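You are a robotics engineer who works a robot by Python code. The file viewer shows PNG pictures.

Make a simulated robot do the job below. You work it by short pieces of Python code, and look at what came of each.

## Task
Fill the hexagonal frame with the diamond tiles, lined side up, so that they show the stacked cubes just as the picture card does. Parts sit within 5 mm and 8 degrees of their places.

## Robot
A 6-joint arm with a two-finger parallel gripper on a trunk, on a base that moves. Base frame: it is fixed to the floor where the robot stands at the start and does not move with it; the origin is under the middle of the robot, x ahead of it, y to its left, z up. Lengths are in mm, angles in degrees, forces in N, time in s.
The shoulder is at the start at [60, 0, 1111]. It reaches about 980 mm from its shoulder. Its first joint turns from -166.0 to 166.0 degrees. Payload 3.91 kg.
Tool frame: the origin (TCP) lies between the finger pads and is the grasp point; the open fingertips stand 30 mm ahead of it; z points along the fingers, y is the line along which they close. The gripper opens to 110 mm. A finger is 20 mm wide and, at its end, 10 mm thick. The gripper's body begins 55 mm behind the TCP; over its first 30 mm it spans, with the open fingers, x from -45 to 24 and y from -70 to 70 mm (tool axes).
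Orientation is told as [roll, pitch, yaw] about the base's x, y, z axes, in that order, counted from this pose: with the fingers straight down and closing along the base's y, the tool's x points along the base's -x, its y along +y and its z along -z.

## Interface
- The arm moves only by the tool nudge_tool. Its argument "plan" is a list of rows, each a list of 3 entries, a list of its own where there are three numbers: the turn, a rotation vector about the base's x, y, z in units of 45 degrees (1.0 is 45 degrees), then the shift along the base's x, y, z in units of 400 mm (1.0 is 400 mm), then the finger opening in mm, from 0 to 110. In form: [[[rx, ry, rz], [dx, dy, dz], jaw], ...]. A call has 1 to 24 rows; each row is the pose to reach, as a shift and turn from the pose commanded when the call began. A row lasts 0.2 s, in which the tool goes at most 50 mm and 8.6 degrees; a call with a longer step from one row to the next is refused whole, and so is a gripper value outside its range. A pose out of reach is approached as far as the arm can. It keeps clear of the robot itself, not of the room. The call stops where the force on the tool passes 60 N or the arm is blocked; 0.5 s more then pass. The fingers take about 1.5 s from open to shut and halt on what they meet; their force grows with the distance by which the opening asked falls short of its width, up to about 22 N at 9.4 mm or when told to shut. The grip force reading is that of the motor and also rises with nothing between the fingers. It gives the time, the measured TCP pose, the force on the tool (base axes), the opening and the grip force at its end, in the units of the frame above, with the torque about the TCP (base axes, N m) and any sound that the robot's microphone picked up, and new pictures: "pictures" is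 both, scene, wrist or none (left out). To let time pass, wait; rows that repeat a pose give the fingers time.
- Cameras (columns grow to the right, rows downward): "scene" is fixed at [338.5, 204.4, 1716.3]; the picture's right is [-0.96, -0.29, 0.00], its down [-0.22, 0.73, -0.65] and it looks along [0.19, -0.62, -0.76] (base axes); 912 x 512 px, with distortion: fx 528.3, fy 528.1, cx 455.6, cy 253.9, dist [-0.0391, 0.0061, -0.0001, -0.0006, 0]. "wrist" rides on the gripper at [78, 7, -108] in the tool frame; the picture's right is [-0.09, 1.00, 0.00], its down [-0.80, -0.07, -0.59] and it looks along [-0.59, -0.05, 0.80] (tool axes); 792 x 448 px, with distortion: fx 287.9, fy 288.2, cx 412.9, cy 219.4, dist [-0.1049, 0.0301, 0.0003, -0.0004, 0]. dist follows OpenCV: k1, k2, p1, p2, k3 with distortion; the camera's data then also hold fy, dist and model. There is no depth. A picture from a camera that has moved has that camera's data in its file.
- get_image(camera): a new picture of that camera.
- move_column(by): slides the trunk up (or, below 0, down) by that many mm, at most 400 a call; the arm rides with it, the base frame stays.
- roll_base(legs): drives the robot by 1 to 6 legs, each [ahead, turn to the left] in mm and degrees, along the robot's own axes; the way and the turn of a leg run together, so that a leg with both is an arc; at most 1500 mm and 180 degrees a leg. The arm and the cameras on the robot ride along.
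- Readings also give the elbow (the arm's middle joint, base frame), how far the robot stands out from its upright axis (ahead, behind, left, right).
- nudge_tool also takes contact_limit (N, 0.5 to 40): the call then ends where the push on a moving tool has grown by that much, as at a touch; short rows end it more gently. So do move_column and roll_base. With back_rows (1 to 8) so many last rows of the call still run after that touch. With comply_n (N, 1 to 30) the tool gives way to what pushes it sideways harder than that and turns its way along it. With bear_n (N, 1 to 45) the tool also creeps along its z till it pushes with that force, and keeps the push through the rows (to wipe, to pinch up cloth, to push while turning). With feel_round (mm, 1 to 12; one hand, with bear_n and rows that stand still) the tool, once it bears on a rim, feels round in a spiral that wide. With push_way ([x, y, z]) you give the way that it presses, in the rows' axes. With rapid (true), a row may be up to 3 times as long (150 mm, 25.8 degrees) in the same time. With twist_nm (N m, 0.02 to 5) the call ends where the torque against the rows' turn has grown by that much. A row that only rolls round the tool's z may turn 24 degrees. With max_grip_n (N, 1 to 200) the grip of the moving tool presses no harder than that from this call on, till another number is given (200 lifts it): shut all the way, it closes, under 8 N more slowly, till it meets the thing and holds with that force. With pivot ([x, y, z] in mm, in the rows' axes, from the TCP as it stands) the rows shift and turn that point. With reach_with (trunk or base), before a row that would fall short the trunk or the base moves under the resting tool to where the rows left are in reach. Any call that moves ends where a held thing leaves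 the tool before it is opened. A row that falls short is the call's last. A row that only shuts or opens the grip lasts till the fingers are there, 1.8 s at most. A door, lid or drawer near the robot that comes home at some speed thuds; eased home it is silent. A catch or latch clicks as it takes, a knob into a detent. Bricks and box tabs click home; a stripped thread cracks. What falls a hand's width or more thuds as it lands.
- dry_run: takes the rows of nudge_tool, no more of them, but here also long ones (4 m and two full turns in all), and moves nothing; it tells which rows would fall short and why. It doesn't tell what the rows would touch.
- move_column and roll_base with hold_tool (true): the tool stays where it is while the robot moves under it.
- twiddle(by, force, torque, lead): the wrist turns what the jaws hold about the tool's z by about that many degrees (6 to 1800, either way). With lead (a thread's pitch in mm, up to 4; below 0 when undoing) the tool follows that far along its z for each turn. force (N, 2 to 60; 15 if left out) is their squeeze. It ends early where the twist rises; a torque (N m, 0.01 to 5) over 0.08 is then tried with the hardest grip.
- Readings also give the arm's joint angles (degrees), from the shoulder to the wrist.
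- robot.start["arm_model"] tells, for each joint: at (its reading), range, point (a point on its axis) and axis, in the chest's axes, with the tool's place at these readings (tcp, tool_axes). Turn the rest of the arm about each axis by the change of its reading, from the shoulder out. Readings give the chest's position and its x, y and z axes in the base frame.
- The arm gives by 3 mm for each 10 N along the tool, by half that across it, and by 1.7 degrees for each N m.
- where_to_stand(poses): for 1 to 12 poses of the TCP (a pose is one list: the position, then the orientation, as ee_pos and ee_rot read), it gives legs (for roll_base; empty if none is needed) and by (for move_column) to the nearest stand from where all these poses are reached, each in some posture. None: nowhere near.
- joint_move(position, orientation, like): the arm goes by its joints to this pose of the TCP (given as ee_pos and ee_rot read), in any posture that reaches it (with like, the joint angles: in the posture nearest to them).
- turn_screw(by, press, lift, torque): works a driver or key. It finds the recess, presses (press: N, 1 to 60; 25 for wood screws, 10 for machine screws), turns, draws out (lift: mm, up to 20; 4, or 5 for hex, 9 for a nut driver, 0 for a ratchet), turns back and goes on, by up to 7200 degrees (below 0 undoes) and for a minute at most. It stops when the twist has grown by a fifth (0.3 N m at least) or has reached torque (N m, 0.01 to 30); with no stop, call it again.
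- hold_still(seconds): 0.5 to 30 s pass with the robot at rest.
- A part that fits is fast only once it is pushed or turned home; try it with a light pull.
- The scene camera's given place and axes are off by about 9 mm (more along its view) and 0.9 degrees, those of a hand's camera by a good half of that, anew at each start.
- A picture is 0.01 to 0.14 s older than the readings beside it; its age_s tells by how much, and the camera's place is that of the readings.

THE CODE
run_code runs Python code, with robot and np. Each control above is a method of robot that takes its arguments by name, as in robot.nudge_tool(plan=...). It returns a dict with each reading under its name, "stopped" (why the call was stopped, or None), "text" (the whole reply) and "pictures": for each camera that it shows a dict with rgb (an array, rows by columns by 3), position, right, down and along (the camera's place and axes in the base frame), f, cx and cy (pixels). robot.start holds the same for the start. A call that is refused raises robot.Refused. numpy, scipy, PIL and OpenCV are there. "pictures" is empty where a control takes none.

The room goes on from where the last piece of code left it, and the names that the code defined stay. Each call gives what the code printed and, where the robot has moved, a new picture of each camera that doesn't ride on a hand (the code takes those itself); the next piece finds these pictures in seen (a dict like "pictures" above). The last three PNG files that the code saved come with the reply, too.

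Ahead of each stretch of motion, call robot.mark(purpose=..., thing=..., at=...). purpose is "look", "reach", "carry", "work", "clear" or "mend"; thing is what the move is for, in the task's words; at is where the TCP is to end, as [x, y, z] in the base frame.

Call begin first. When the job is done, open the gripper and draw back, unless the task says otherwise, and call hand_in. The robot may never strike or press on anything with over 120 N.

Request:
begin()

```text
The code runs in /workdir/runs/start0.
time_s: 0.0
ee_pos: [138.4, -432.5, 1123.1]
ee_rot: [-0.1, 0.0, 0.0]
ft_force: [-0.2, -0.8, 1.2]
ft_torque: [0.0, -0.02, 0.05]
finger_gap: 110.0
gripper_force: 0.0
joint angles: [79.5, 10.2, 0.0, 112.8, 0.0, 57.0, -79.5]
elbow: [80.6, -105.7, 1497.5]
trunk travel left (down, up): [-536.0, 74.0]
robot x, y, heading: [1.0, -1.5, -0.1]
stands out: [260.0, 260.0, 263.0, 502.0]
chest position: [-0.2, -0.6, 1110.7]
chest axes: [[1.0, 0.0, 0.0], [0.0, 1.0, 0.0], [0.0, 0.0, 1.0]]
at 0 s; pictures: scene
```

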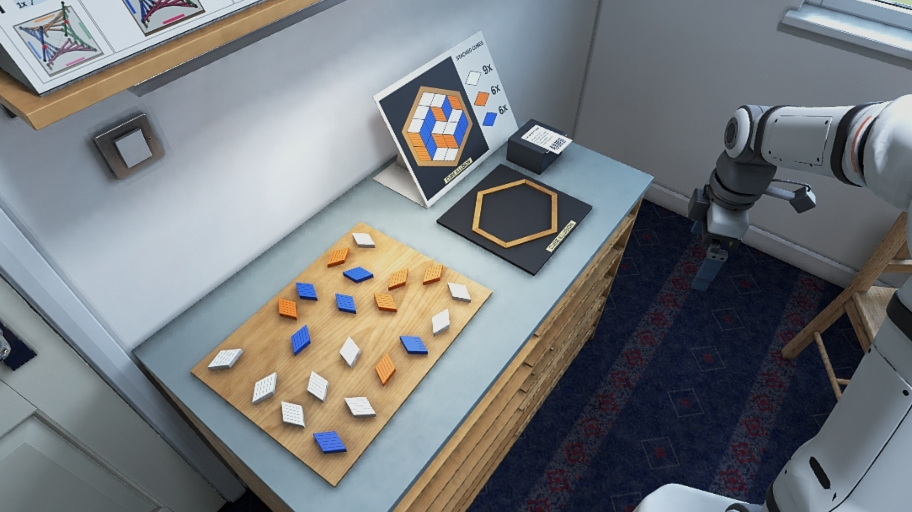

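```python
import cv2, json
from PIL import Image
print({k:v for k,v in robot.start.items() if k!='pictures'})
sc = robot.get_image(camera='scene')
print(sc.keys())
p=sc['pictures']['scene']
print({k:v for k,v in p.items() if k!='rgb'})
S0=p
Image.fromarray(p['rgb']).save('s0.png')
def crop(rgb,x0,y0,x1,y1,s,name):
    im=Image.fromarray(rgb).crop((x0,y0,x1,y1)).resize((int((x1-x0)*s),int((y1-y0)*s)),Image.BICUBIC); im.save(name)
crop(p['rgb'],360,20,620,290,4,'c1.png')
crop(p['rgb'],180,210,510,500,3.5,'c2.png')
w=robot.get_image(camera='wrist')['pictures']['wrist']
print({k:v for k,v in w.items() if k!='rgb'})
Image.fromarray(w['rgb']).save('w0.png')
```

```text
{'stopped': None, 'text': 'time_s: 0.0\nee_pos: [138.4, -432.5, 1123.1]\nee_rot: [-0.1, 0.0, 0.0]\nft_force: [-0.2, -0.8, 1.2]\nft_torque: [0.0, -0.02, 0.05]\nfinger_gap: 110.0\ngripper_force: 0.0\njoint angles: [79.5, 10.2, 0.0, 112.8, 0.0, 57.0, -79.5]\nelbow: [80.6, -105.7, 1497.5]\ntrunk travel left (down, up): [-536.0, 74.0]\nrobot x, y, heading: [1.0, -1.5, -0.1]\nstands out: [260.0, 260.0, 263.0, 502.0]\nchest position: [-0.2, -0.6, 1110.7]\nchest axes: [[1.0, 0.0, 0.0], [0.0, 1.0, 0.0], [0.0, 0.0, 1.0]]', 'time_s': 0.0, 'ee_pos': [138.4, -432.5, 1123.1], 'ee_rot': [-0.1, 0.0, 0.0], 'ft_force': [-0.2, -0.8, 1.2], 'ft_torque': [0.0, -0.02, 0.05], 'finger_gap': 110.0, 'gripper_force': 0.0, 'joint angles': [79.5, 10.2, 0.0, 112.8, 0.0, 57.0, -79.5], 'elbow': [80.6, -105.7, 1497.5], 'trunk travel left (down, up)': [-536.0, 74.0], 'robot x, y, heading': [1.0, -1.5, -0.1], 'stands out': [260.0, 260.0, 263.0, 502.0], 'chest position': [-0.2, -0.6, 1110.7], 'chest axes': [[1.0, 0.0, 0.0], [0.0, 1.0, 0.0], [0.0, 0.0, 1.0]], 'arm_model': {'at': [79.54, 10.23, 0.0, 112.77, -0.01, 57.0, -79.54], 'range': [[-164.0, 164.0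], [-84.0, 118.0], [0.0, 0.0], [2.0, 147.0], [-164.0, 164.0], [-115.0, 115.0], [-172.0, 172.0]], 'point': [[60.0, 0.0, -159.8], [60.0, 0.0, 0.2], [63.9, -20.9, 118.2], [79.7, -106.4, 387.1], [101.4, -224.3, 354.3], [139.7, -431.8, 217.3], [139.7, -431.8, 147.3]], 'axis': [[0.0, 0.0, -1.0], [0.9834, 0.1815, 0.0], [0.0, 0.0, 0.0], [0.9834, 0.1815, 0.0], [0.1522, -0.8247, -0.5446], [0.9834, 0.1815, -0.0001], [-0.0001, 0.0, -1.0]], 'slides': [False, False, False, False, False, False, False], 'tcp': [139.7, -431.8, 12.3], 'tool_axes': [[-1.0, 0.0, 0.0001], [0.0, 1.0, 0.0], [-0.0001, 0.0, -1.0]]}}
dict_keys(['stopped', 'text', 'taken', 'pictures'])
{'position': array([ 338.5,  204.4, 1716.3]), 'right': array([-0.9573, -0.2889,  0.    ]), 'down': array([-0.2195,  0.7274, -0.6502]), 'along': array([ 0.1879, -0.6224, -0.7598]), 'f': 528.3, 'cx': 455.6, 'cy': 253.9, 'fy': 528.1, 'dist': array([-0.0391,  0.0061, -0.0001, -0.0006,  0.    ]), 'model': 'radial', 'age_s': 0.131}
{'position': array([  61.4, -423.8, 1231.9]), 'right': array([8.550e-02, 9.963e-01, 3.000e-04]), 'down': array([ 0.8017, -0.0689,  0.5937]), 'along': array([ 0.5915, -0.0506, -0.8046]), 'f': 287.9, 'cx': 412.9, 'cy': 219.4, 'fy': 288.2, 'dist': array([-0.1049,  0.0301,  0.0003, -0.0004,  0.    ]), 'model': 'radial', 'age_s': 0.109}
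at 0 s; pictures: c1.png, c2.png, w0.png
```

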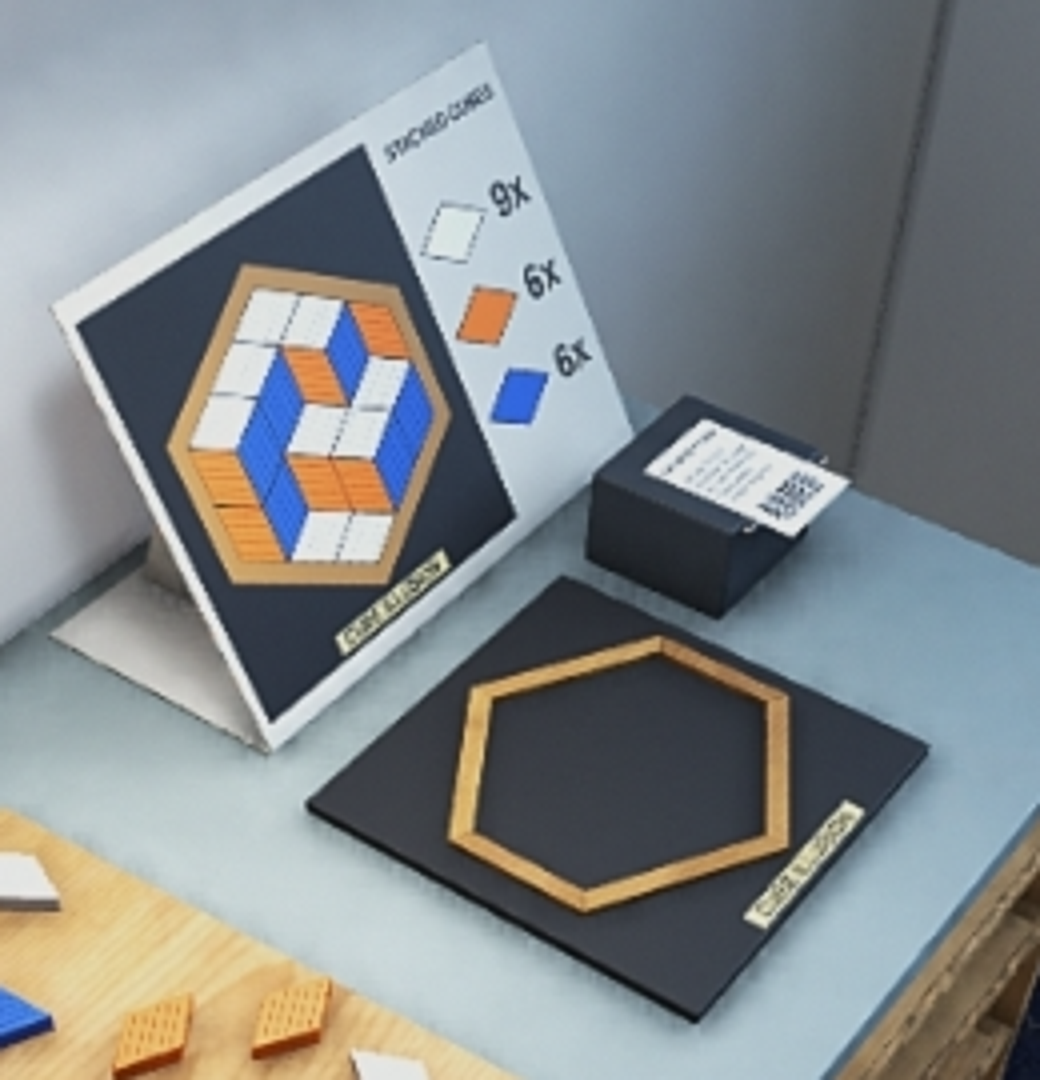

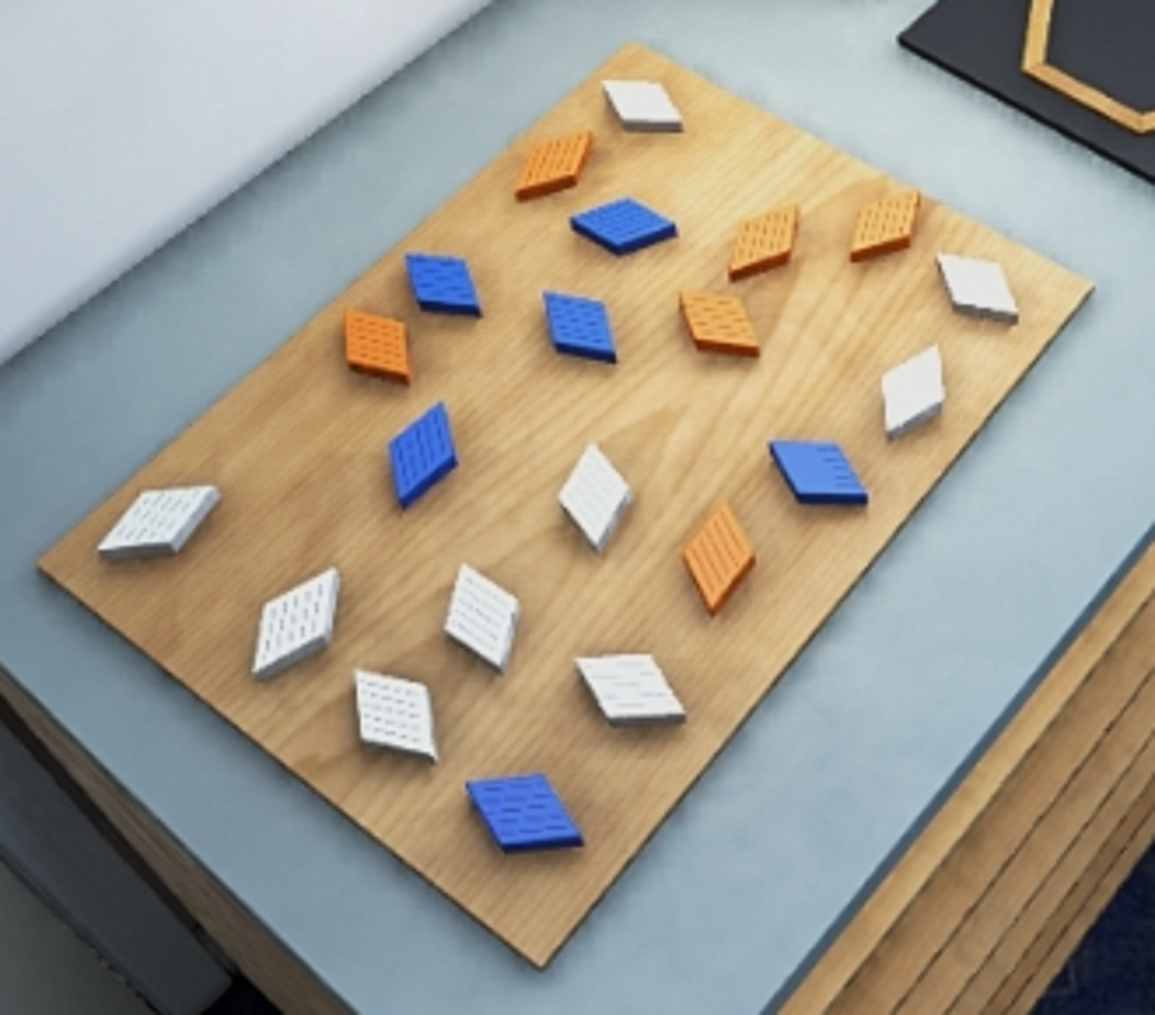

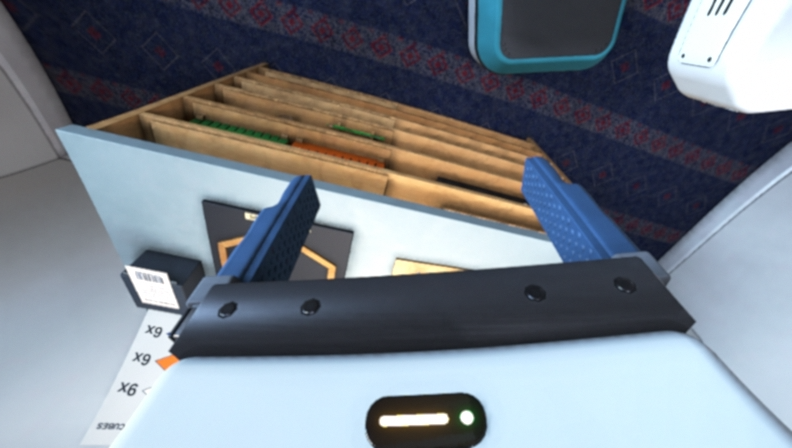

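```python
W0=w
def Kd(c): return np.array([[c['f'],0,c['cx']],[0,c['fy'],c['cy']],[0,0,1.]]), np.array(c['dist'],float)
def Rm(c): return np.array([c['right'],c['down'],c['along']],float)
def rays(c,uv):
    K,d=Kd(c); uv=np.array(uv,float).reshape(-1,1,2)
    n=cv2.undistortPointsIter(uv,K,d,None,None,(cv2.TERM_CRITERIA_COUNT|cv2.TERM_CRITERIA_EPS,50,1e-9)).reshape(-1,2)
    v=np.c_[n,np.ones(len(n))]@Rm(c)
    return v/np.linalg.norm(v,axis=1,keepdims=True)
def onz(c,uv,z):
    r=rays(c,uv); p=np.array(c['position'],float)
    return p+r*((z-p[2])/r[:,2])[:,None]
def proj(c,P):
    K,d=Kd(c); P=(np.array(P,float).reshape(-1,3)-c['position'])@Rm(c).T
    x=P[:,0]/P[:,2]; y=P[:,1]/P[:,2]; r2=x*x+y*y
    k=1+d[0]*r2+d[1]*r2*r2+d[4]*r2**3
    xd=x*k+2*d[2]*x*y+d[3]*(r2+2*x*x); yd=y*k+d[2]*(r2+2*y*y)+2*d[3]*x*y
    return np.c_[K[0,0]*xd+K[0,2],K[1,1]*yd+K[1,2]]
def tri(obs):
    A=np.zeros((3,3));b=np.zeros(3)
    for c,uv in obs:
        r=rays(c,[uv])[0]; M=np.eye(3)-np.outer(r,r); A+=M; b+=M@c['position']
    X=np.linalg.solve(A,b)
    return X,[np.round(proj(c,X)[0]-uv,1) for c,uv in obs]
for a,b in [((654,177),(57,130)),((592,207),(203,200)),((535,274),(353,231)),((492,292),(395,260))]:
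    print(tri([(S0,a),(W0,b)]))
crop(W0['rgb'],40,100,480,320,3,'c1.png')
```

```text
(array([ 142.5395866 , -947.10231926,  826.78608842]), [array([ 2.9, -6.7]), array([19.2, -1.7])])
(array([ 287.63438833, -807.94088745,  806.58520585]), [array([ 0.5, -6.8]), array([ 8.7, -5.3])])
(array([ 386.26750875, -557.55378476,  798.21395871]), [array([-1.5, -5.7]), array([ 4.6, -5.2])])
(array([ 467.84528041, -485.3508143 ,  796.62279332]), [array([-1.8, -7. ]), array([ 5. , -5.9])])
at 0 s; pictures: c1.png
```

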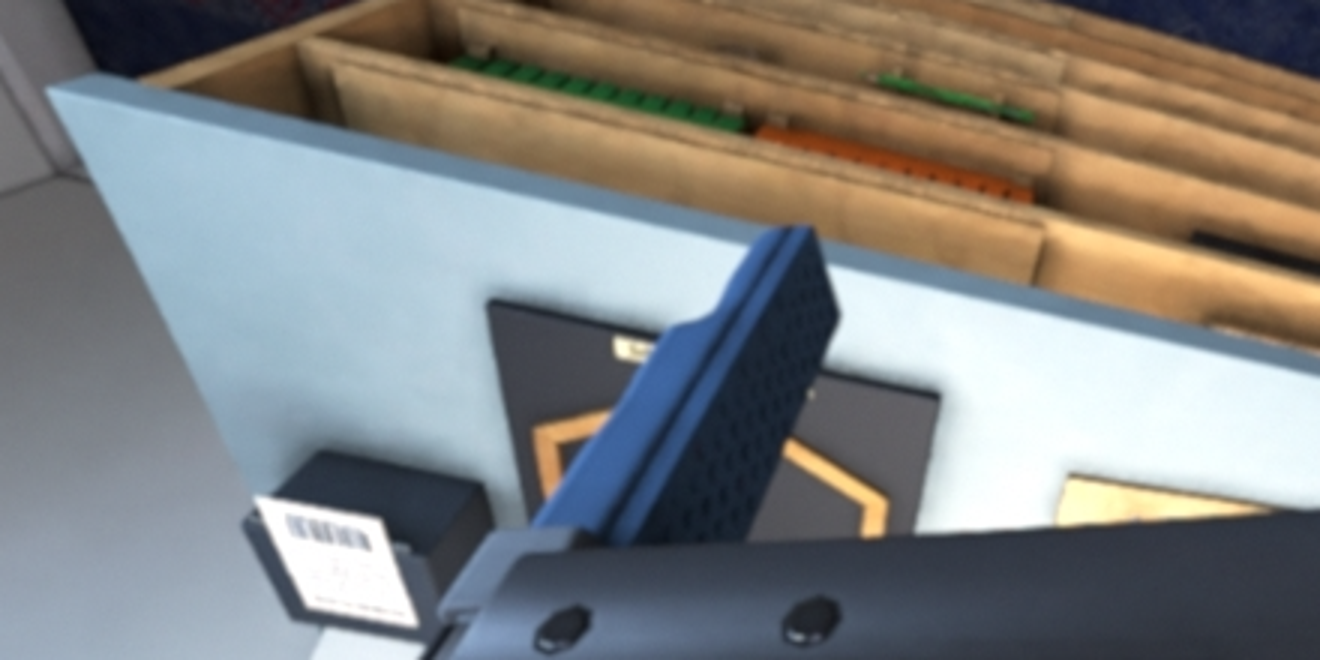

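```python
def topview(c,z,x0,x1,y0,y1,s,name=None):
    # image: right = -y... plain map: col = x, row = -y
    xs=np.arange(x0,x1,1/s); ys=np.arange(y1,y0,-1/s)
    X,Y=np.meshgrid(xs,ys); P=np.c_[X.ravel(),Y.ravel(),np.full(X.size,z)]
    uv=proj(c,P).astype(np.float32)
    d=(P-c['position'])@np.array(c['along']); 
    n=(P-c['position'])@Rm(c).T; bad=(d<1)|((n[:,0]**2+n[:,1]**2)>(2.2*n[:,2])**2)
    uv[bad]=-10
    im=cv2.remap(c['rgb'],uv[:,0].reshape(X.shape),uv[:,1].reshape(X.shape),cv2.INTER_CUBIC)
    if name: Image.fromarray(im).save(name)
    return im
im=topview(S0,805,0,1300,-1200,200,0.9)
for x in range(0,1300,100):
    cv2.line(im,(int(x*.9),0),(int(x*.9),im.shape[0]),(255,255,0),1); cv2.putText(im,str(x),(int(x*.9)+2,12),0,.4,(255,0,0))
for y in range(-1200,200,100):
    r=int((200-y)*.9); cv2.line(im,(0,r),(im.shape[1],r),(255,255,0),1); cv2.putText(im,str(y),(2,r-2),0,.4,(255,0,0))
Image.fromarray(im).save('c1.png')
for n,uv in dict(table=[(654,177),(133,351),(392,511)],tray=[(361,222),(492,292),(335,486),(191,371)],board=[(500,164),(592,207),(535,274),(437,221)],card=[(427,207),(520,130)]).items():
    print(n,onz(S0,uv,803).round(0))
# card rectification
src=np.array([[75,325],[364,143],[517,517],[272,724]])/4+[360,20]-0.5
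dst=np.array([[50,50],[850,50],[850,900],[50,900]],np.float32)
H=cv2.getPerspectiveTransform(src.astype(np.float32),dst)
Image.fromarray(cv2.warpPerspective(S0['rgb'],H,(1250,950),flags=cv2.INTER_CUBIC)).save('c2.png')
```

```text
table [[ 143. -948.  803.]
 [1105. -115.  803.]
 [ 505.   10.  803.]]
tray [[ 811. -575.  803.]
 [ 459. -463.  803.]
 [ 609.    1.  803.]
 [ 967. -111.  803.]]
board [[ 542. -880.  803.]
 [ 286. -787.  803.]
 [ 380. -538.  803.]
 [ 637. -631.  803.]]
card [[  676.  -669.   803.]
 [  523. -1043.   803.]]
at 0 s; pictures: c1.png, c2.png
```

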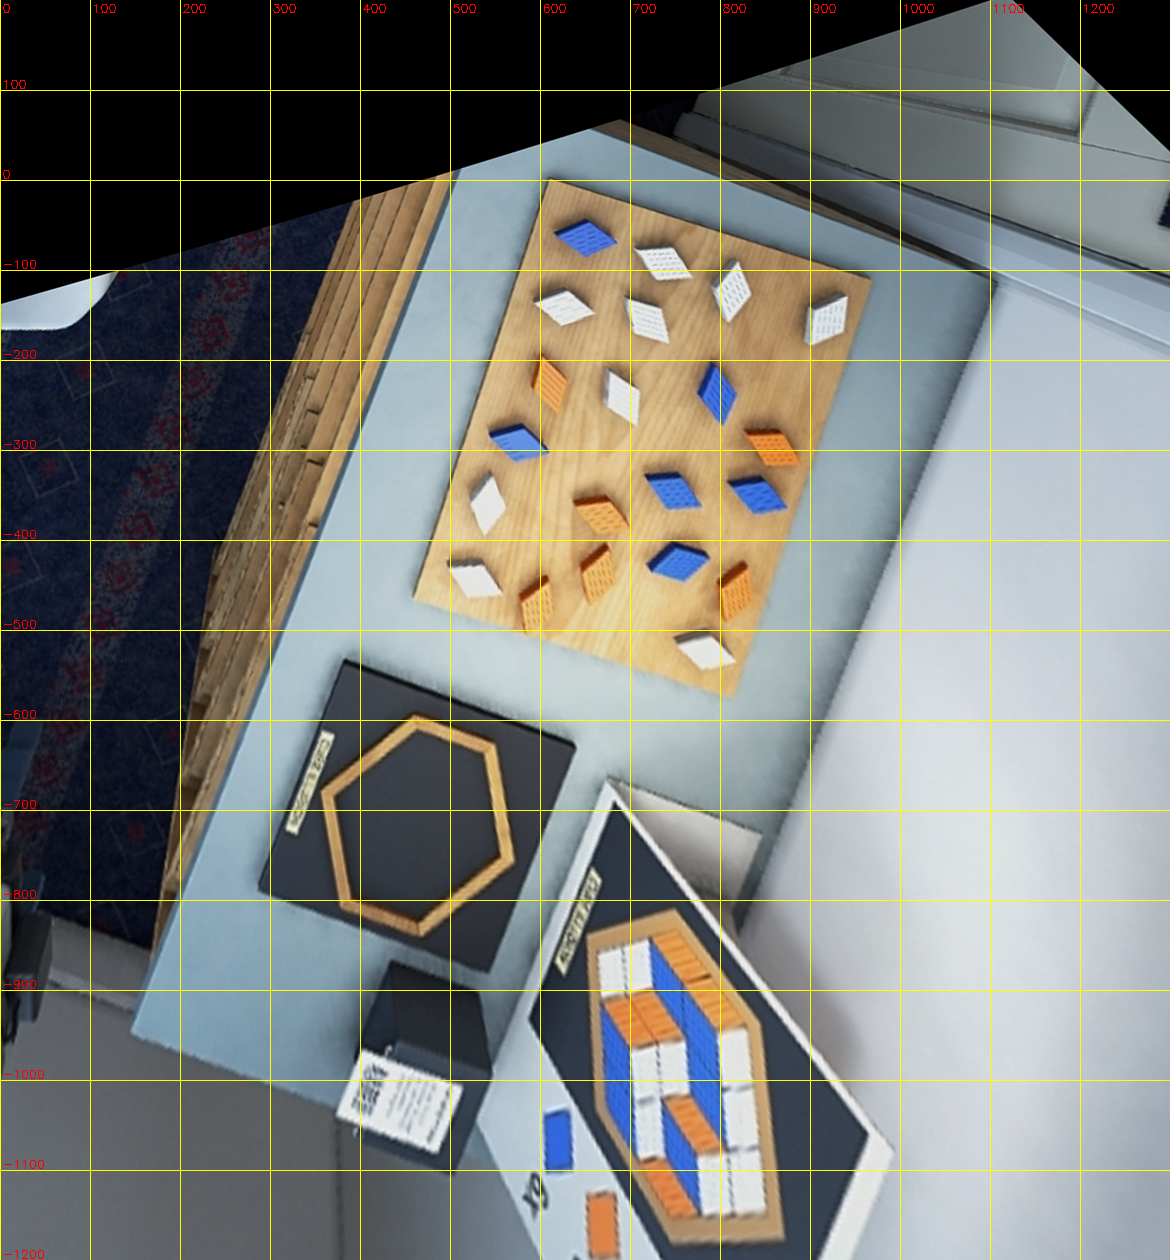

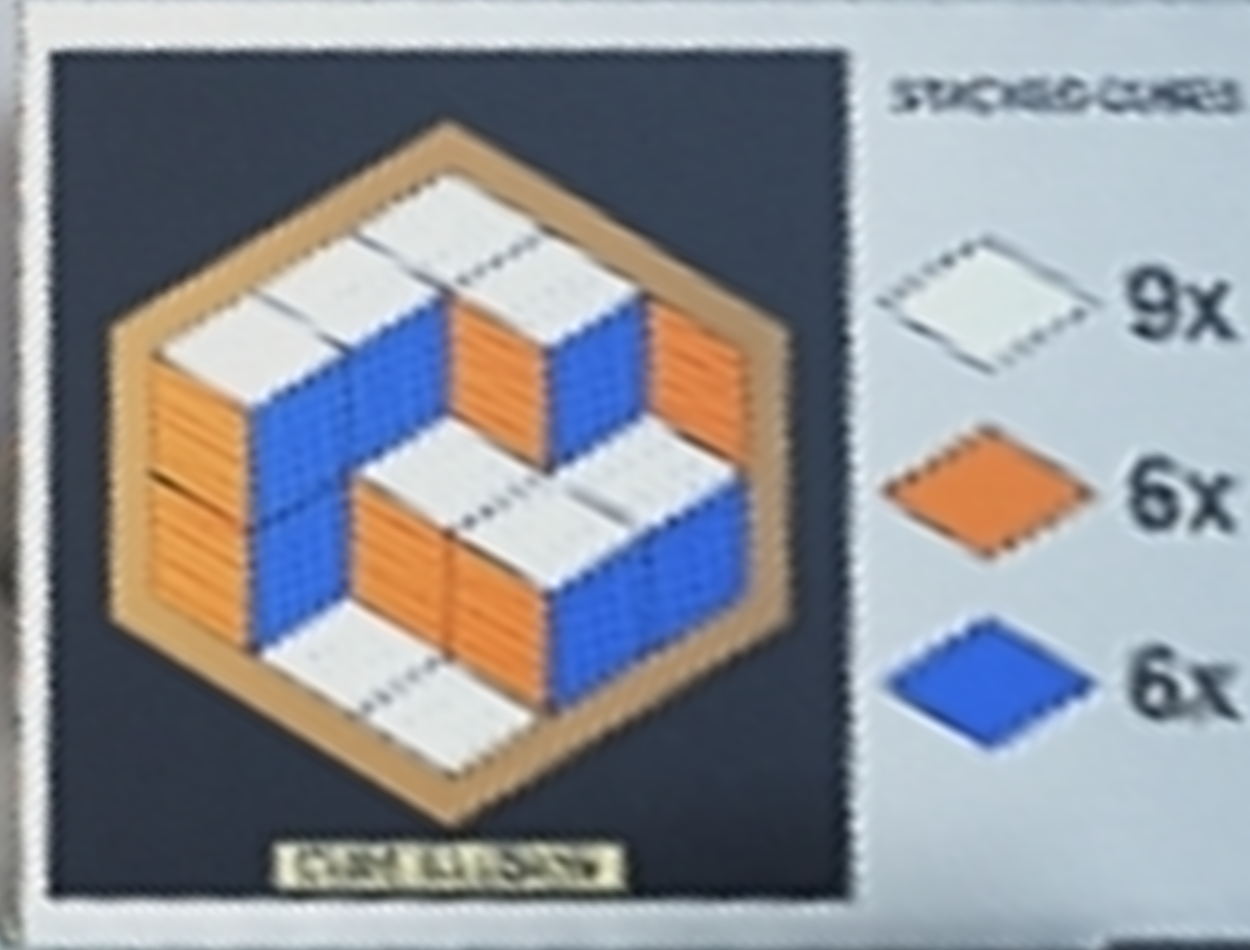

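```python
print('stool feet',onz(S0,[(787,355),(838,398)],0).round(0))
print('cabinet foot',onz(S0,[(592,338),(470,505)],0).round(0))
for z in (200,250,300):
    print(z,'base W',onz(W0,[(470,0),(472,55),(495,72),(590,67),(615,50),(627,0)],z).round(0).tolist())
    print(z,'base S',onz(S0,[(633,511),(650,492),(672,484),(765,507)],z).round(0).tolist())
poses=[[917,-155,835,0,0,-20],[818,-457,835,0,0,-20],[650,-65,835,0,0,-20],[460,-820,835,0,0,-20],[550,-755,835,0,0,-20],[390,-790,835,0,0,-20],[917,-155,930,0,0,-20]]
print(robot.where_to_stand(poses=poses)['text'])
crop(S0['rgb'],600,180,912,512,3,'c1.png')
```

```text
stool feet [[ -564. -1083.     0.]
 [ -724.  -950.     0.]]
cabinet foot [[ 149. -950.    0.]
 [ 428. -246.    0.]]
200 base W [[30.0, -251.0, 200.0], [181.0, -243.0, 200.0], [238.0, -165.0, 200.0], [238.0, 158.0, 200.0], [190.0, 231.0, 200.0], [55.0, 227.0, 200.0]]
200 base S [[-7.0, -303.0, 200.0], [-48.0, -366.0, 200.0], [-106.0, -405.0, 200.0], [-355.0, -413.0, 200.0]]
250 base W [[31.0, -259.0, 250.0], [176.0, -252.0, 250.0], [230.0, -178.0, 250.0], [230.0, 130.0, 250.0], [183.0, 199.0, 250.0], [55.0, 196.0, 250.0]]
250 base S [[4.0, -286.0, 250.0], [-36.0, -347.0, 250.0], [-91.0, -385.0, 250.0], [-332.0, -392.0, 250.0]]
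300 base W [[33.0, -268.0, 300.0], [170.0, -260.0, 300.0], [221.0, -190.0, 300.0], [221.0, 102.0, 300.0], [177.0, 167.0, 300.0], [55.0, 164.0, 300.0]]
300 base S [[15.0, -270.0, 300.0], [-23.0, -329.0, 300.0], [-77.0, -365.0, 300.0], [-309.0, -372.0, 300.0]]
legs: [[0.0, -45.0], [212.1, 0.0], [0.0, 30.0]]
by: 0.0
at 0 s; pictures: scene, c1.png
```

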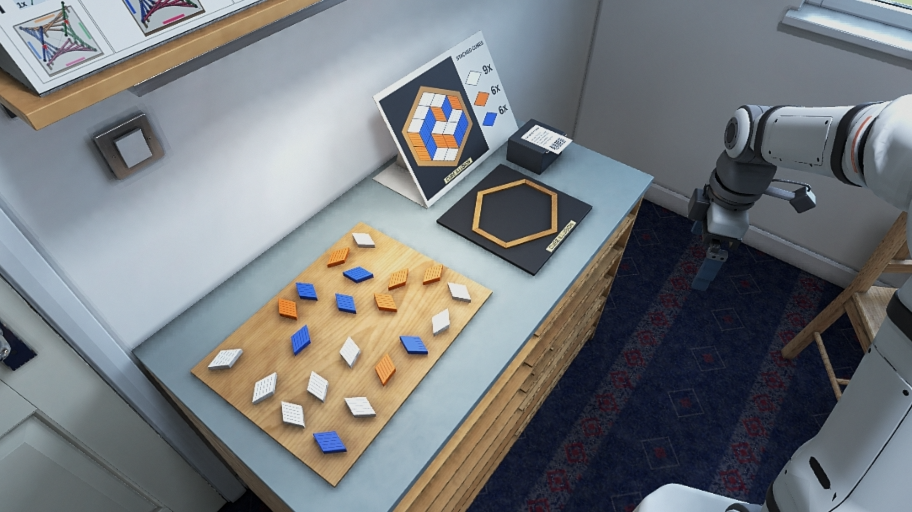

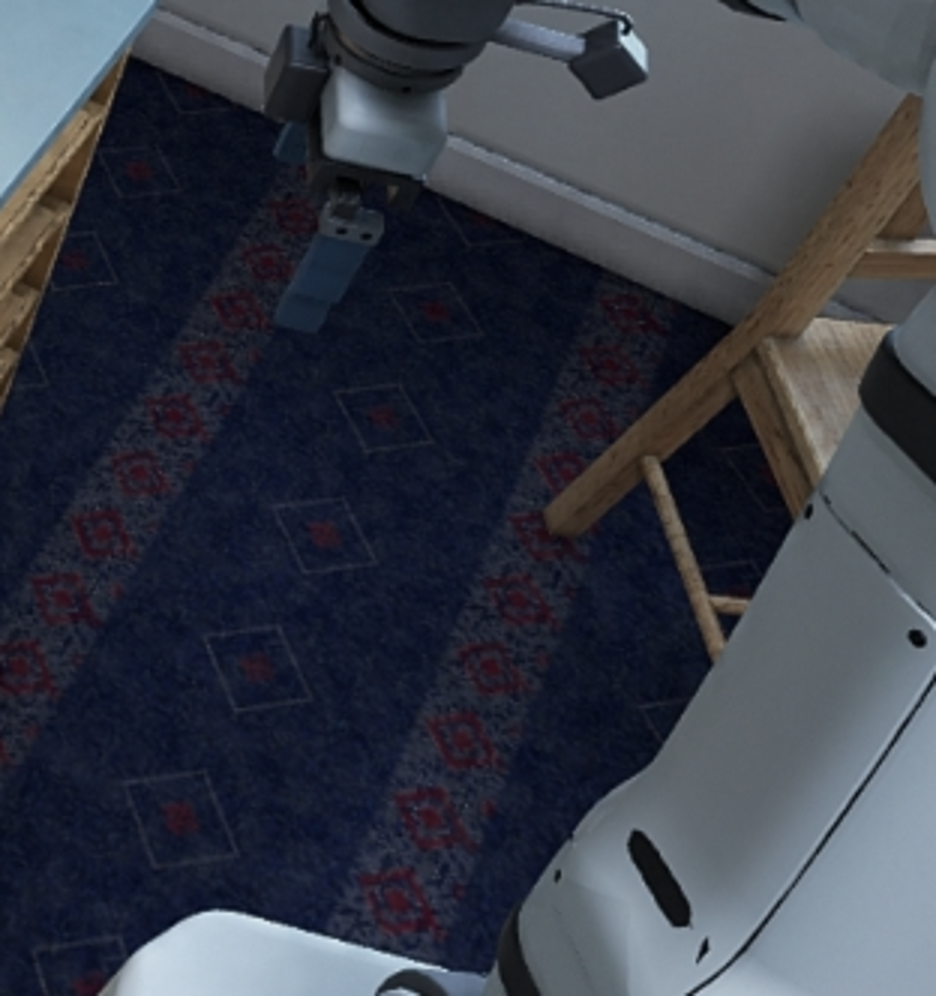

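```python
from scipy.spatial.transform import Rotation as Rot
import pickle
R0=np.diag([-1.,1,-1])
def Rof(e): return Rot.from_euler('xyz',e,degrees=True).as_matrix()@R0
ST={'last':robot.start}
CMD={'p':np.array(robot.start['ee_pos']),'R':Rof(robot.start['ee_rot']),'jaw':110.}
VIEWS=[dict(cam=W0,p=np.array(robot.start['ee_pos']),e=np.array(robot.start['ee_rot']),gap=110.,tag='start')]
LOG=[]
def rows_from(P,Rs,J):
    out=[]
    for p,R,j in zip(P,Rs,J):
        rv=Rot.from_matrix(R@CMD['R'].T).as_rotvec(degrees=True)/45
        out.append([rv.tolist(),((np.array(p)-CMD['p'])/400).tolist(),float(j)])
    return out
def brief(r):
    print('t',r['time_s'],'pos',r['ee_pos'],'rot',r['ee_rot'],'F',r['ft_force'],'gap',r['finger_gap'],'gf',r['gripper_force'],'stop',r['stopped'],'| err',np.round(np.array(r['ee_pos'])-CMD['p'],1))
    for l in r['text'].split('\n'):
        if not l.startswith(('time_s','ee_','ft_','finger_gap','gripper_force','joint ang','elbow','trunk tr','robot x','stands out','chest')): print('   >',l)
def send(P,Rs,J,tag=None,**kw):
    r=robot.nudge_tool(plan=rows_from(P,Rs,J),**kw)
    ST['last']=r
    if r['stopped'] is None: CMD.update(p=np.array(P[-1],float),R=Rs[-1],jaw=J[-1])
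    else: CMD.update(p=np.array(r['ee_pos']),R=Rof(r['ee_rot']),jaw=J[-1])
    LOG.append(dict(tag=tag,cmd=dict(CMD),**{k:v for k,v in r.items() if k!='pictures'}))
    brief(r); return r
def snap(tag,n=1):
    ims=[robot.get_image(camera='wrist')['pictures']['wrist'] for i in range(n)]
    c=dict(ims[0]); 
    if n>1: c['rgb']=np.round(np.mean([i['rgb'] for i in ims],0)).astype(np.uint8)
    r=ST['last']
    v=dict(cam=c,p=np.array(r['ee_pos']),e=np.array(r['ee_rot']),gap=r['finger_gap'],tag=tag,q=r['joint angles']); VIEWS.append(v); return v
def ease(n,ramp=2):
    w=np.array([min(1,(i+1)/(ramp+1),(n-i)/(ramp+1)) for i in range(n)]); return np.cumsum(w)/w.sum()
def line(p1,R1,jaw,vmax=46,wmax=8.0,ramp=2,nmin=1):
    p0=CMD['p']; p1=np.array(p1,float); rv=Rot.from_matrix(R1@CMD['R'].T).as_rotvec(degrees=True)
    for n in range(nmin,25):
        s=ease(n,ramp); m=np.diff(np.r_[0,s]).max()
        if m*np.linalg.norm(p1-p0)<=vmax and m*np.linalg.norm(rv)<=wmax: break
    return [p0+(p1-p0)*k for k in s],[Rot.from_rotvec(rv*k,degrees=True).as_matrix()@CMD['R'] for k in s],[jaw]*n
P,Rs,J=line([465,-95,1040],Rof([0,0,0]),56)
print(robot.dry_run(plan=rows_from(P,Rs,J))['text'])
robot.mark(purpose='reach',thing='diamond tiles',at=[465,-95,1040])
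r=send(P,Rs,J,tag='front')
print(r['text'])
v=snap('front')
crop(v['cam']['rgb'],0,0,792,448,1.8,'c1.png')
```

```text
every row is in reach
t 3.1 pos [466.7, -93.9, 1037.6] rot [-0.1, 0.1, 0.0] F [0.3, -0.5, -0.1] gap 55.6 gf 0.1 stop None | err [ 1.7  1.1 -2.4]
   > joints allow a turn about the tool's z of: [180.0, -160.0]
time_s: 3.1
ee_pos: [466.7, -93.9, 1037.6]
ee_rot: [-0.1, 0.1, 0.0]
ft_force: [0.3, -0.5, -0.1]
ft_torque: [0.03, 0.0, -0.01]
finger_gap: 55.6
gripper_force: 0.1
joint angles: [13.0, 14.7, 0.0, 122.3, -0.1, 43.1, -12.9]
elbow: [192.0, -31.1, 1485.3]
joints allow a turn about the tool's z of: [180.0, -160.0]
trunk travel left (down, up): [-536.0, 74.0]
robot x, y, heading: [1.0, -1.5, -0.1]
stands out: [521.0, 260.0, 263.0, 263.0]
chest position: [-0.3, -0.7, 1110.7]
chest axes: [[1.0, 0.0, 0.0001], [0.0, 1.0, 0.0001], [-0.0001, -0.0001, 1.0]]
at 3 s; pictures: scene, c1.png
```

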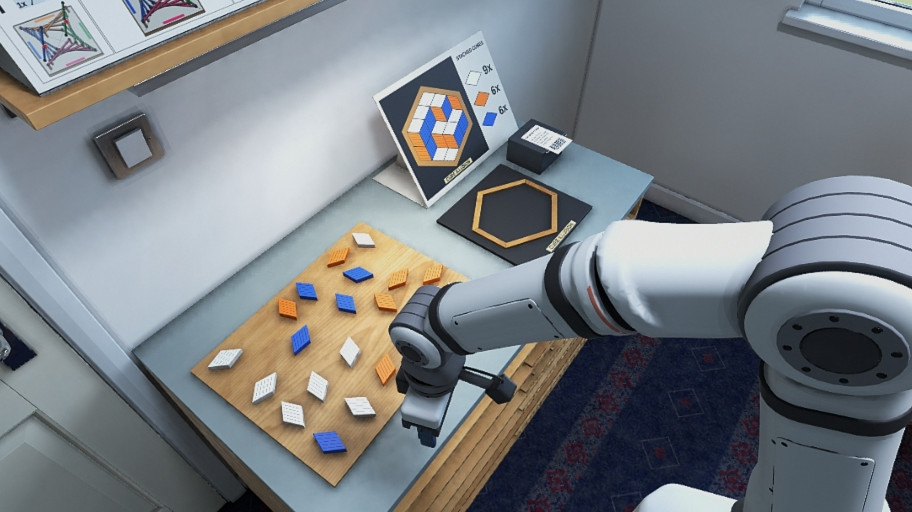

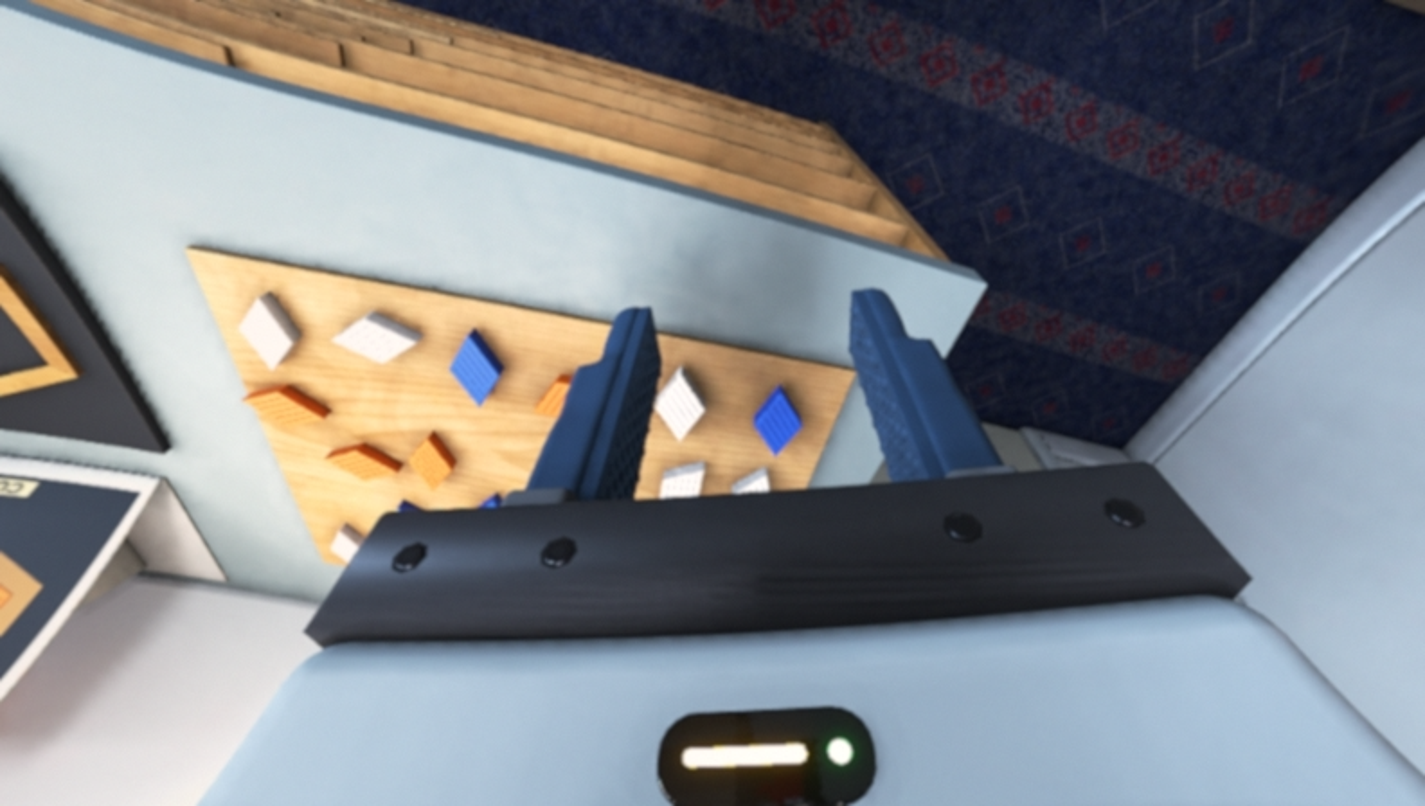

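```python
W1=v['cam']
print(W1['position'])
X,e=tri([(W0,(396,259)),(W1,(188/1.8,249/1.8))]);print(X,e)
for z in (790,800,810):
    E=onz(W1,np.array([(232,75),(600,175),(987,285)])/1.8,z); print(z,E.round(0).tolist(),(E[:,:2]@[.935,-.353]).round(0))
    E=onz(W0,[(57,130),(250,182),(540,240)],z); print(z,E.round(0).tolist(),(E[:,:2]@[.935,-.353]).round(0))
E=onz(W1,np.array([(420,8),(825,122)])/1.8,0); print(E.round(0).tolist(),(E[:,:2]@[.935,-.353]).round(0))
E=onz(W0,np.array([(263,63),(530,139)]),0); print(E.round(0).tolist(),(E[:,:2]@[.935,-.353]).round(0))
for a,b in [((459,291),(268,328)),((441,320),(378,339)),((414,344),(476,370)),((329,440),(778,423)),((359,406),(680,406))]:
    print(tri([(S0,a),(W1,np.array(b)/1.8)]))
```

```text
[ 388.2  -87.2 1147.2]
[ 468.19609106 -493.43555026  811.3502043 ] [array([-0.2,  0.5]), array([ 0.4, -0.8])]
790 [[373.0, -407.0, 790.0], [461.0, -189.0, 790.0], [564.0, 83.0, 790.0]] [493. 498. 498.]
790 [[150.0, -1028.0, 790.0], [278.0, -736.0, 790.0], [461.0, -195.0, 790.0]] [503. 520. 500.]
800 [[374.0, -398.0, 800.0], [459.0, -186.0, 800.0], [559.0, 78.0, 800.0]] [490. 495. 495.]
800 [[148.0, -1015.0, 800.0], [273.0, -729.0, 800.0], [452.0, -200.0, 800.0]] [497. 513. 493.]
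810 [[374.0, -389.0, 810.0], [457.0, -183.0, 810.0], [554.0, 74.0, 810.0]] [487. 492. 492.]
810 [[146.0, -1001.0, 810.0], [268.0, -722.0, 810.0], [443.0, -206.0, 810.0]] [490. 506. 487.]
[[282.0, -683.0, 0.0], [561.0, 64.0, 0.0]] [504. 502.]
[[152.0, -1025.0, 0.0], [564.0, 63.0, 0.0]] [504. 505.]
(array([ 507.34380036, -390.60195846,  883.07321007]), [array([ 1.8, -0.4]), array([3.4, 2.2])])
(array([ 519.45183955, -314.75932932,  888.31299447]), [array([ 2.2, -1.3]), array([4.7, 1.7])])
(array([ 554.47195451, -265.46189647,  873.90445032]), [array([ 3.1, -4.2]), array([8.7, 0.2])])
(array([656.5451238 , -74.27627604, 812.36548467]), [array([-1.2, -6.3]), array([ 5.3, -5.1])])
(array([ 628.39399959, -148.38029108,  818.12355502]), [array([-0. , -7.1]), array([ 7.3, -4.9])])
at 3 s; pictures: none, as the robot has not moved
```

```python
robot.mark(purpose='reach',thing='diamond tiles',at=[540,-422,1040])
r=robot.roll_base(legs=[[0,-81],[229,60.4]])
print(r['text']); ST['last']=r
CMD.update(p=np.array(r['ee_pos']),R=Rof(r['ee_rot']))
v=snap('stand',8)
crop(v['cam']['rgb'],0,0,792,448,1.8,'c1.png')
```

```text
time_s: 10.3
ee_pos: [533.5, -434.8, 1038.3]
ee_rot: [0.1, 0.0, -20.9]
ft_force: [0.1, -0.5, -0.4]
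ft_torque: [-0.01, 0.05, -0.03]
finger_gap: 55.6
gripper_force: 0.0
joint angles: [13.1, 14.6, 0.0, 122.4, 0.2, 43.0, -13.3]
elbow: [303.6, -277.4, 1485.1]
trunk travel left (down, up): [-536.0, 74.0]
robot x, y, heading: [130.9, -184.5, -20.8]
stands out: [521.0, 260.0, 263.0, 263.0]
chest position: [130.9, -180.6, 1110.5]
chest axes: [[0.9349, -0.3549, -0.0003], [0.3549, 0.9349, -0.0001], [0.0004, 0.0, 1.0]]
at 10 s; pictures: scene, c1.png
```

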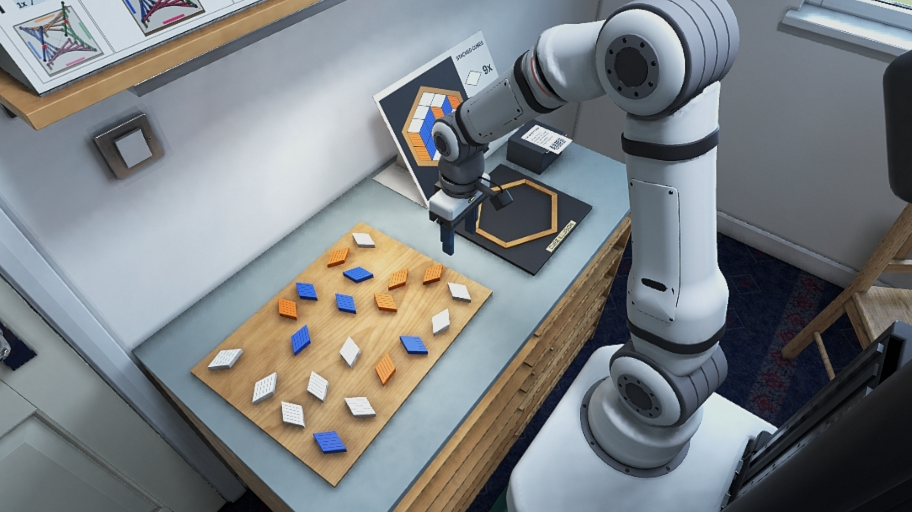

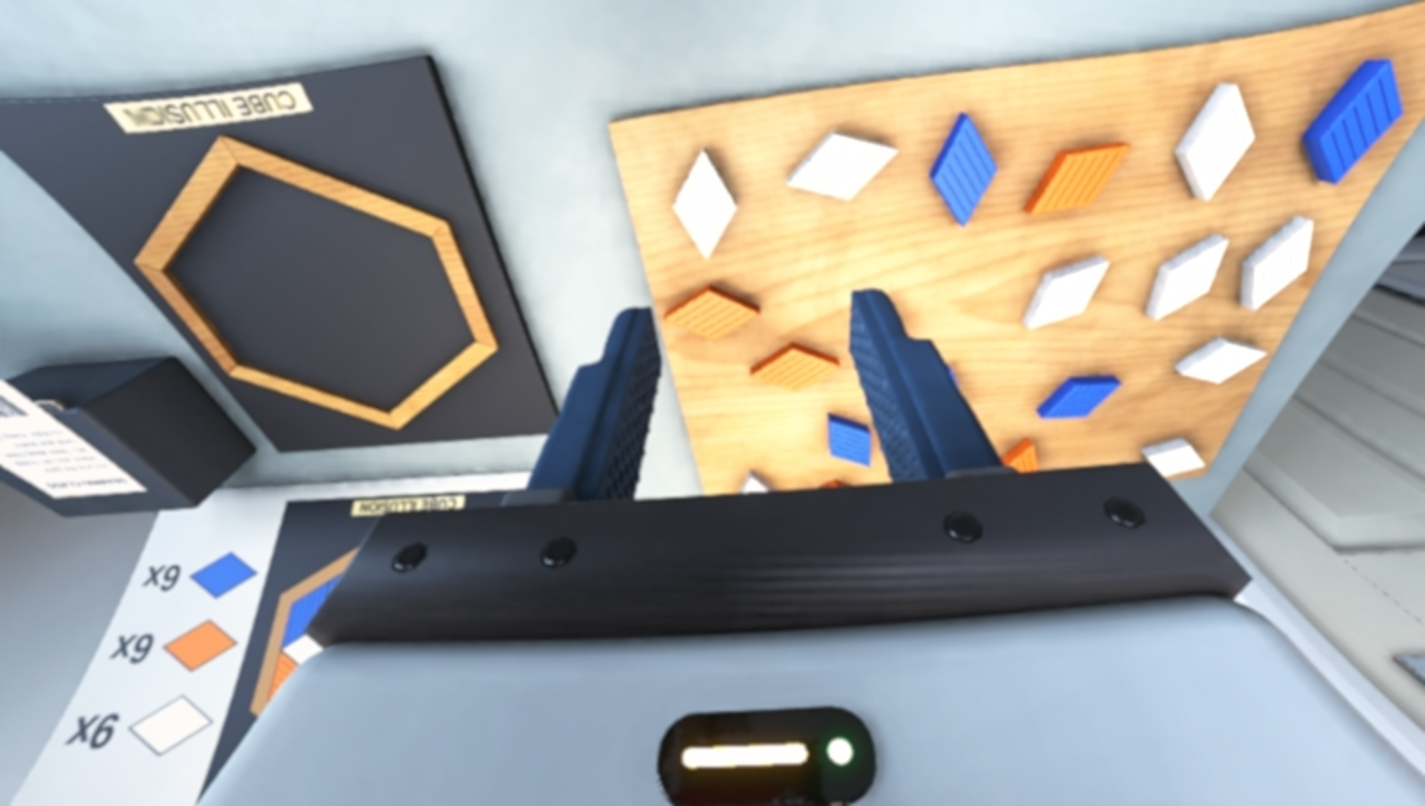

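```python
W2=v['cam']
v2=snap('stand',24); VIEWS.pop(-2); W2=v2['cam']
crop(W2['rgb'],330,20,640,240,4.5,'c1.png')
g=W2['rgb'].astype(float)
e=np.clip((g-215)*255/40,0,255).astype(np.uint8)
crop(e,330,20,792,280,3.2,'c2.png')
crop(W2['rgb'],50,40,330,260,5,'c3.png')
```

```text
at 10 s; pictures: c1.png, c2.png, c3.png
```

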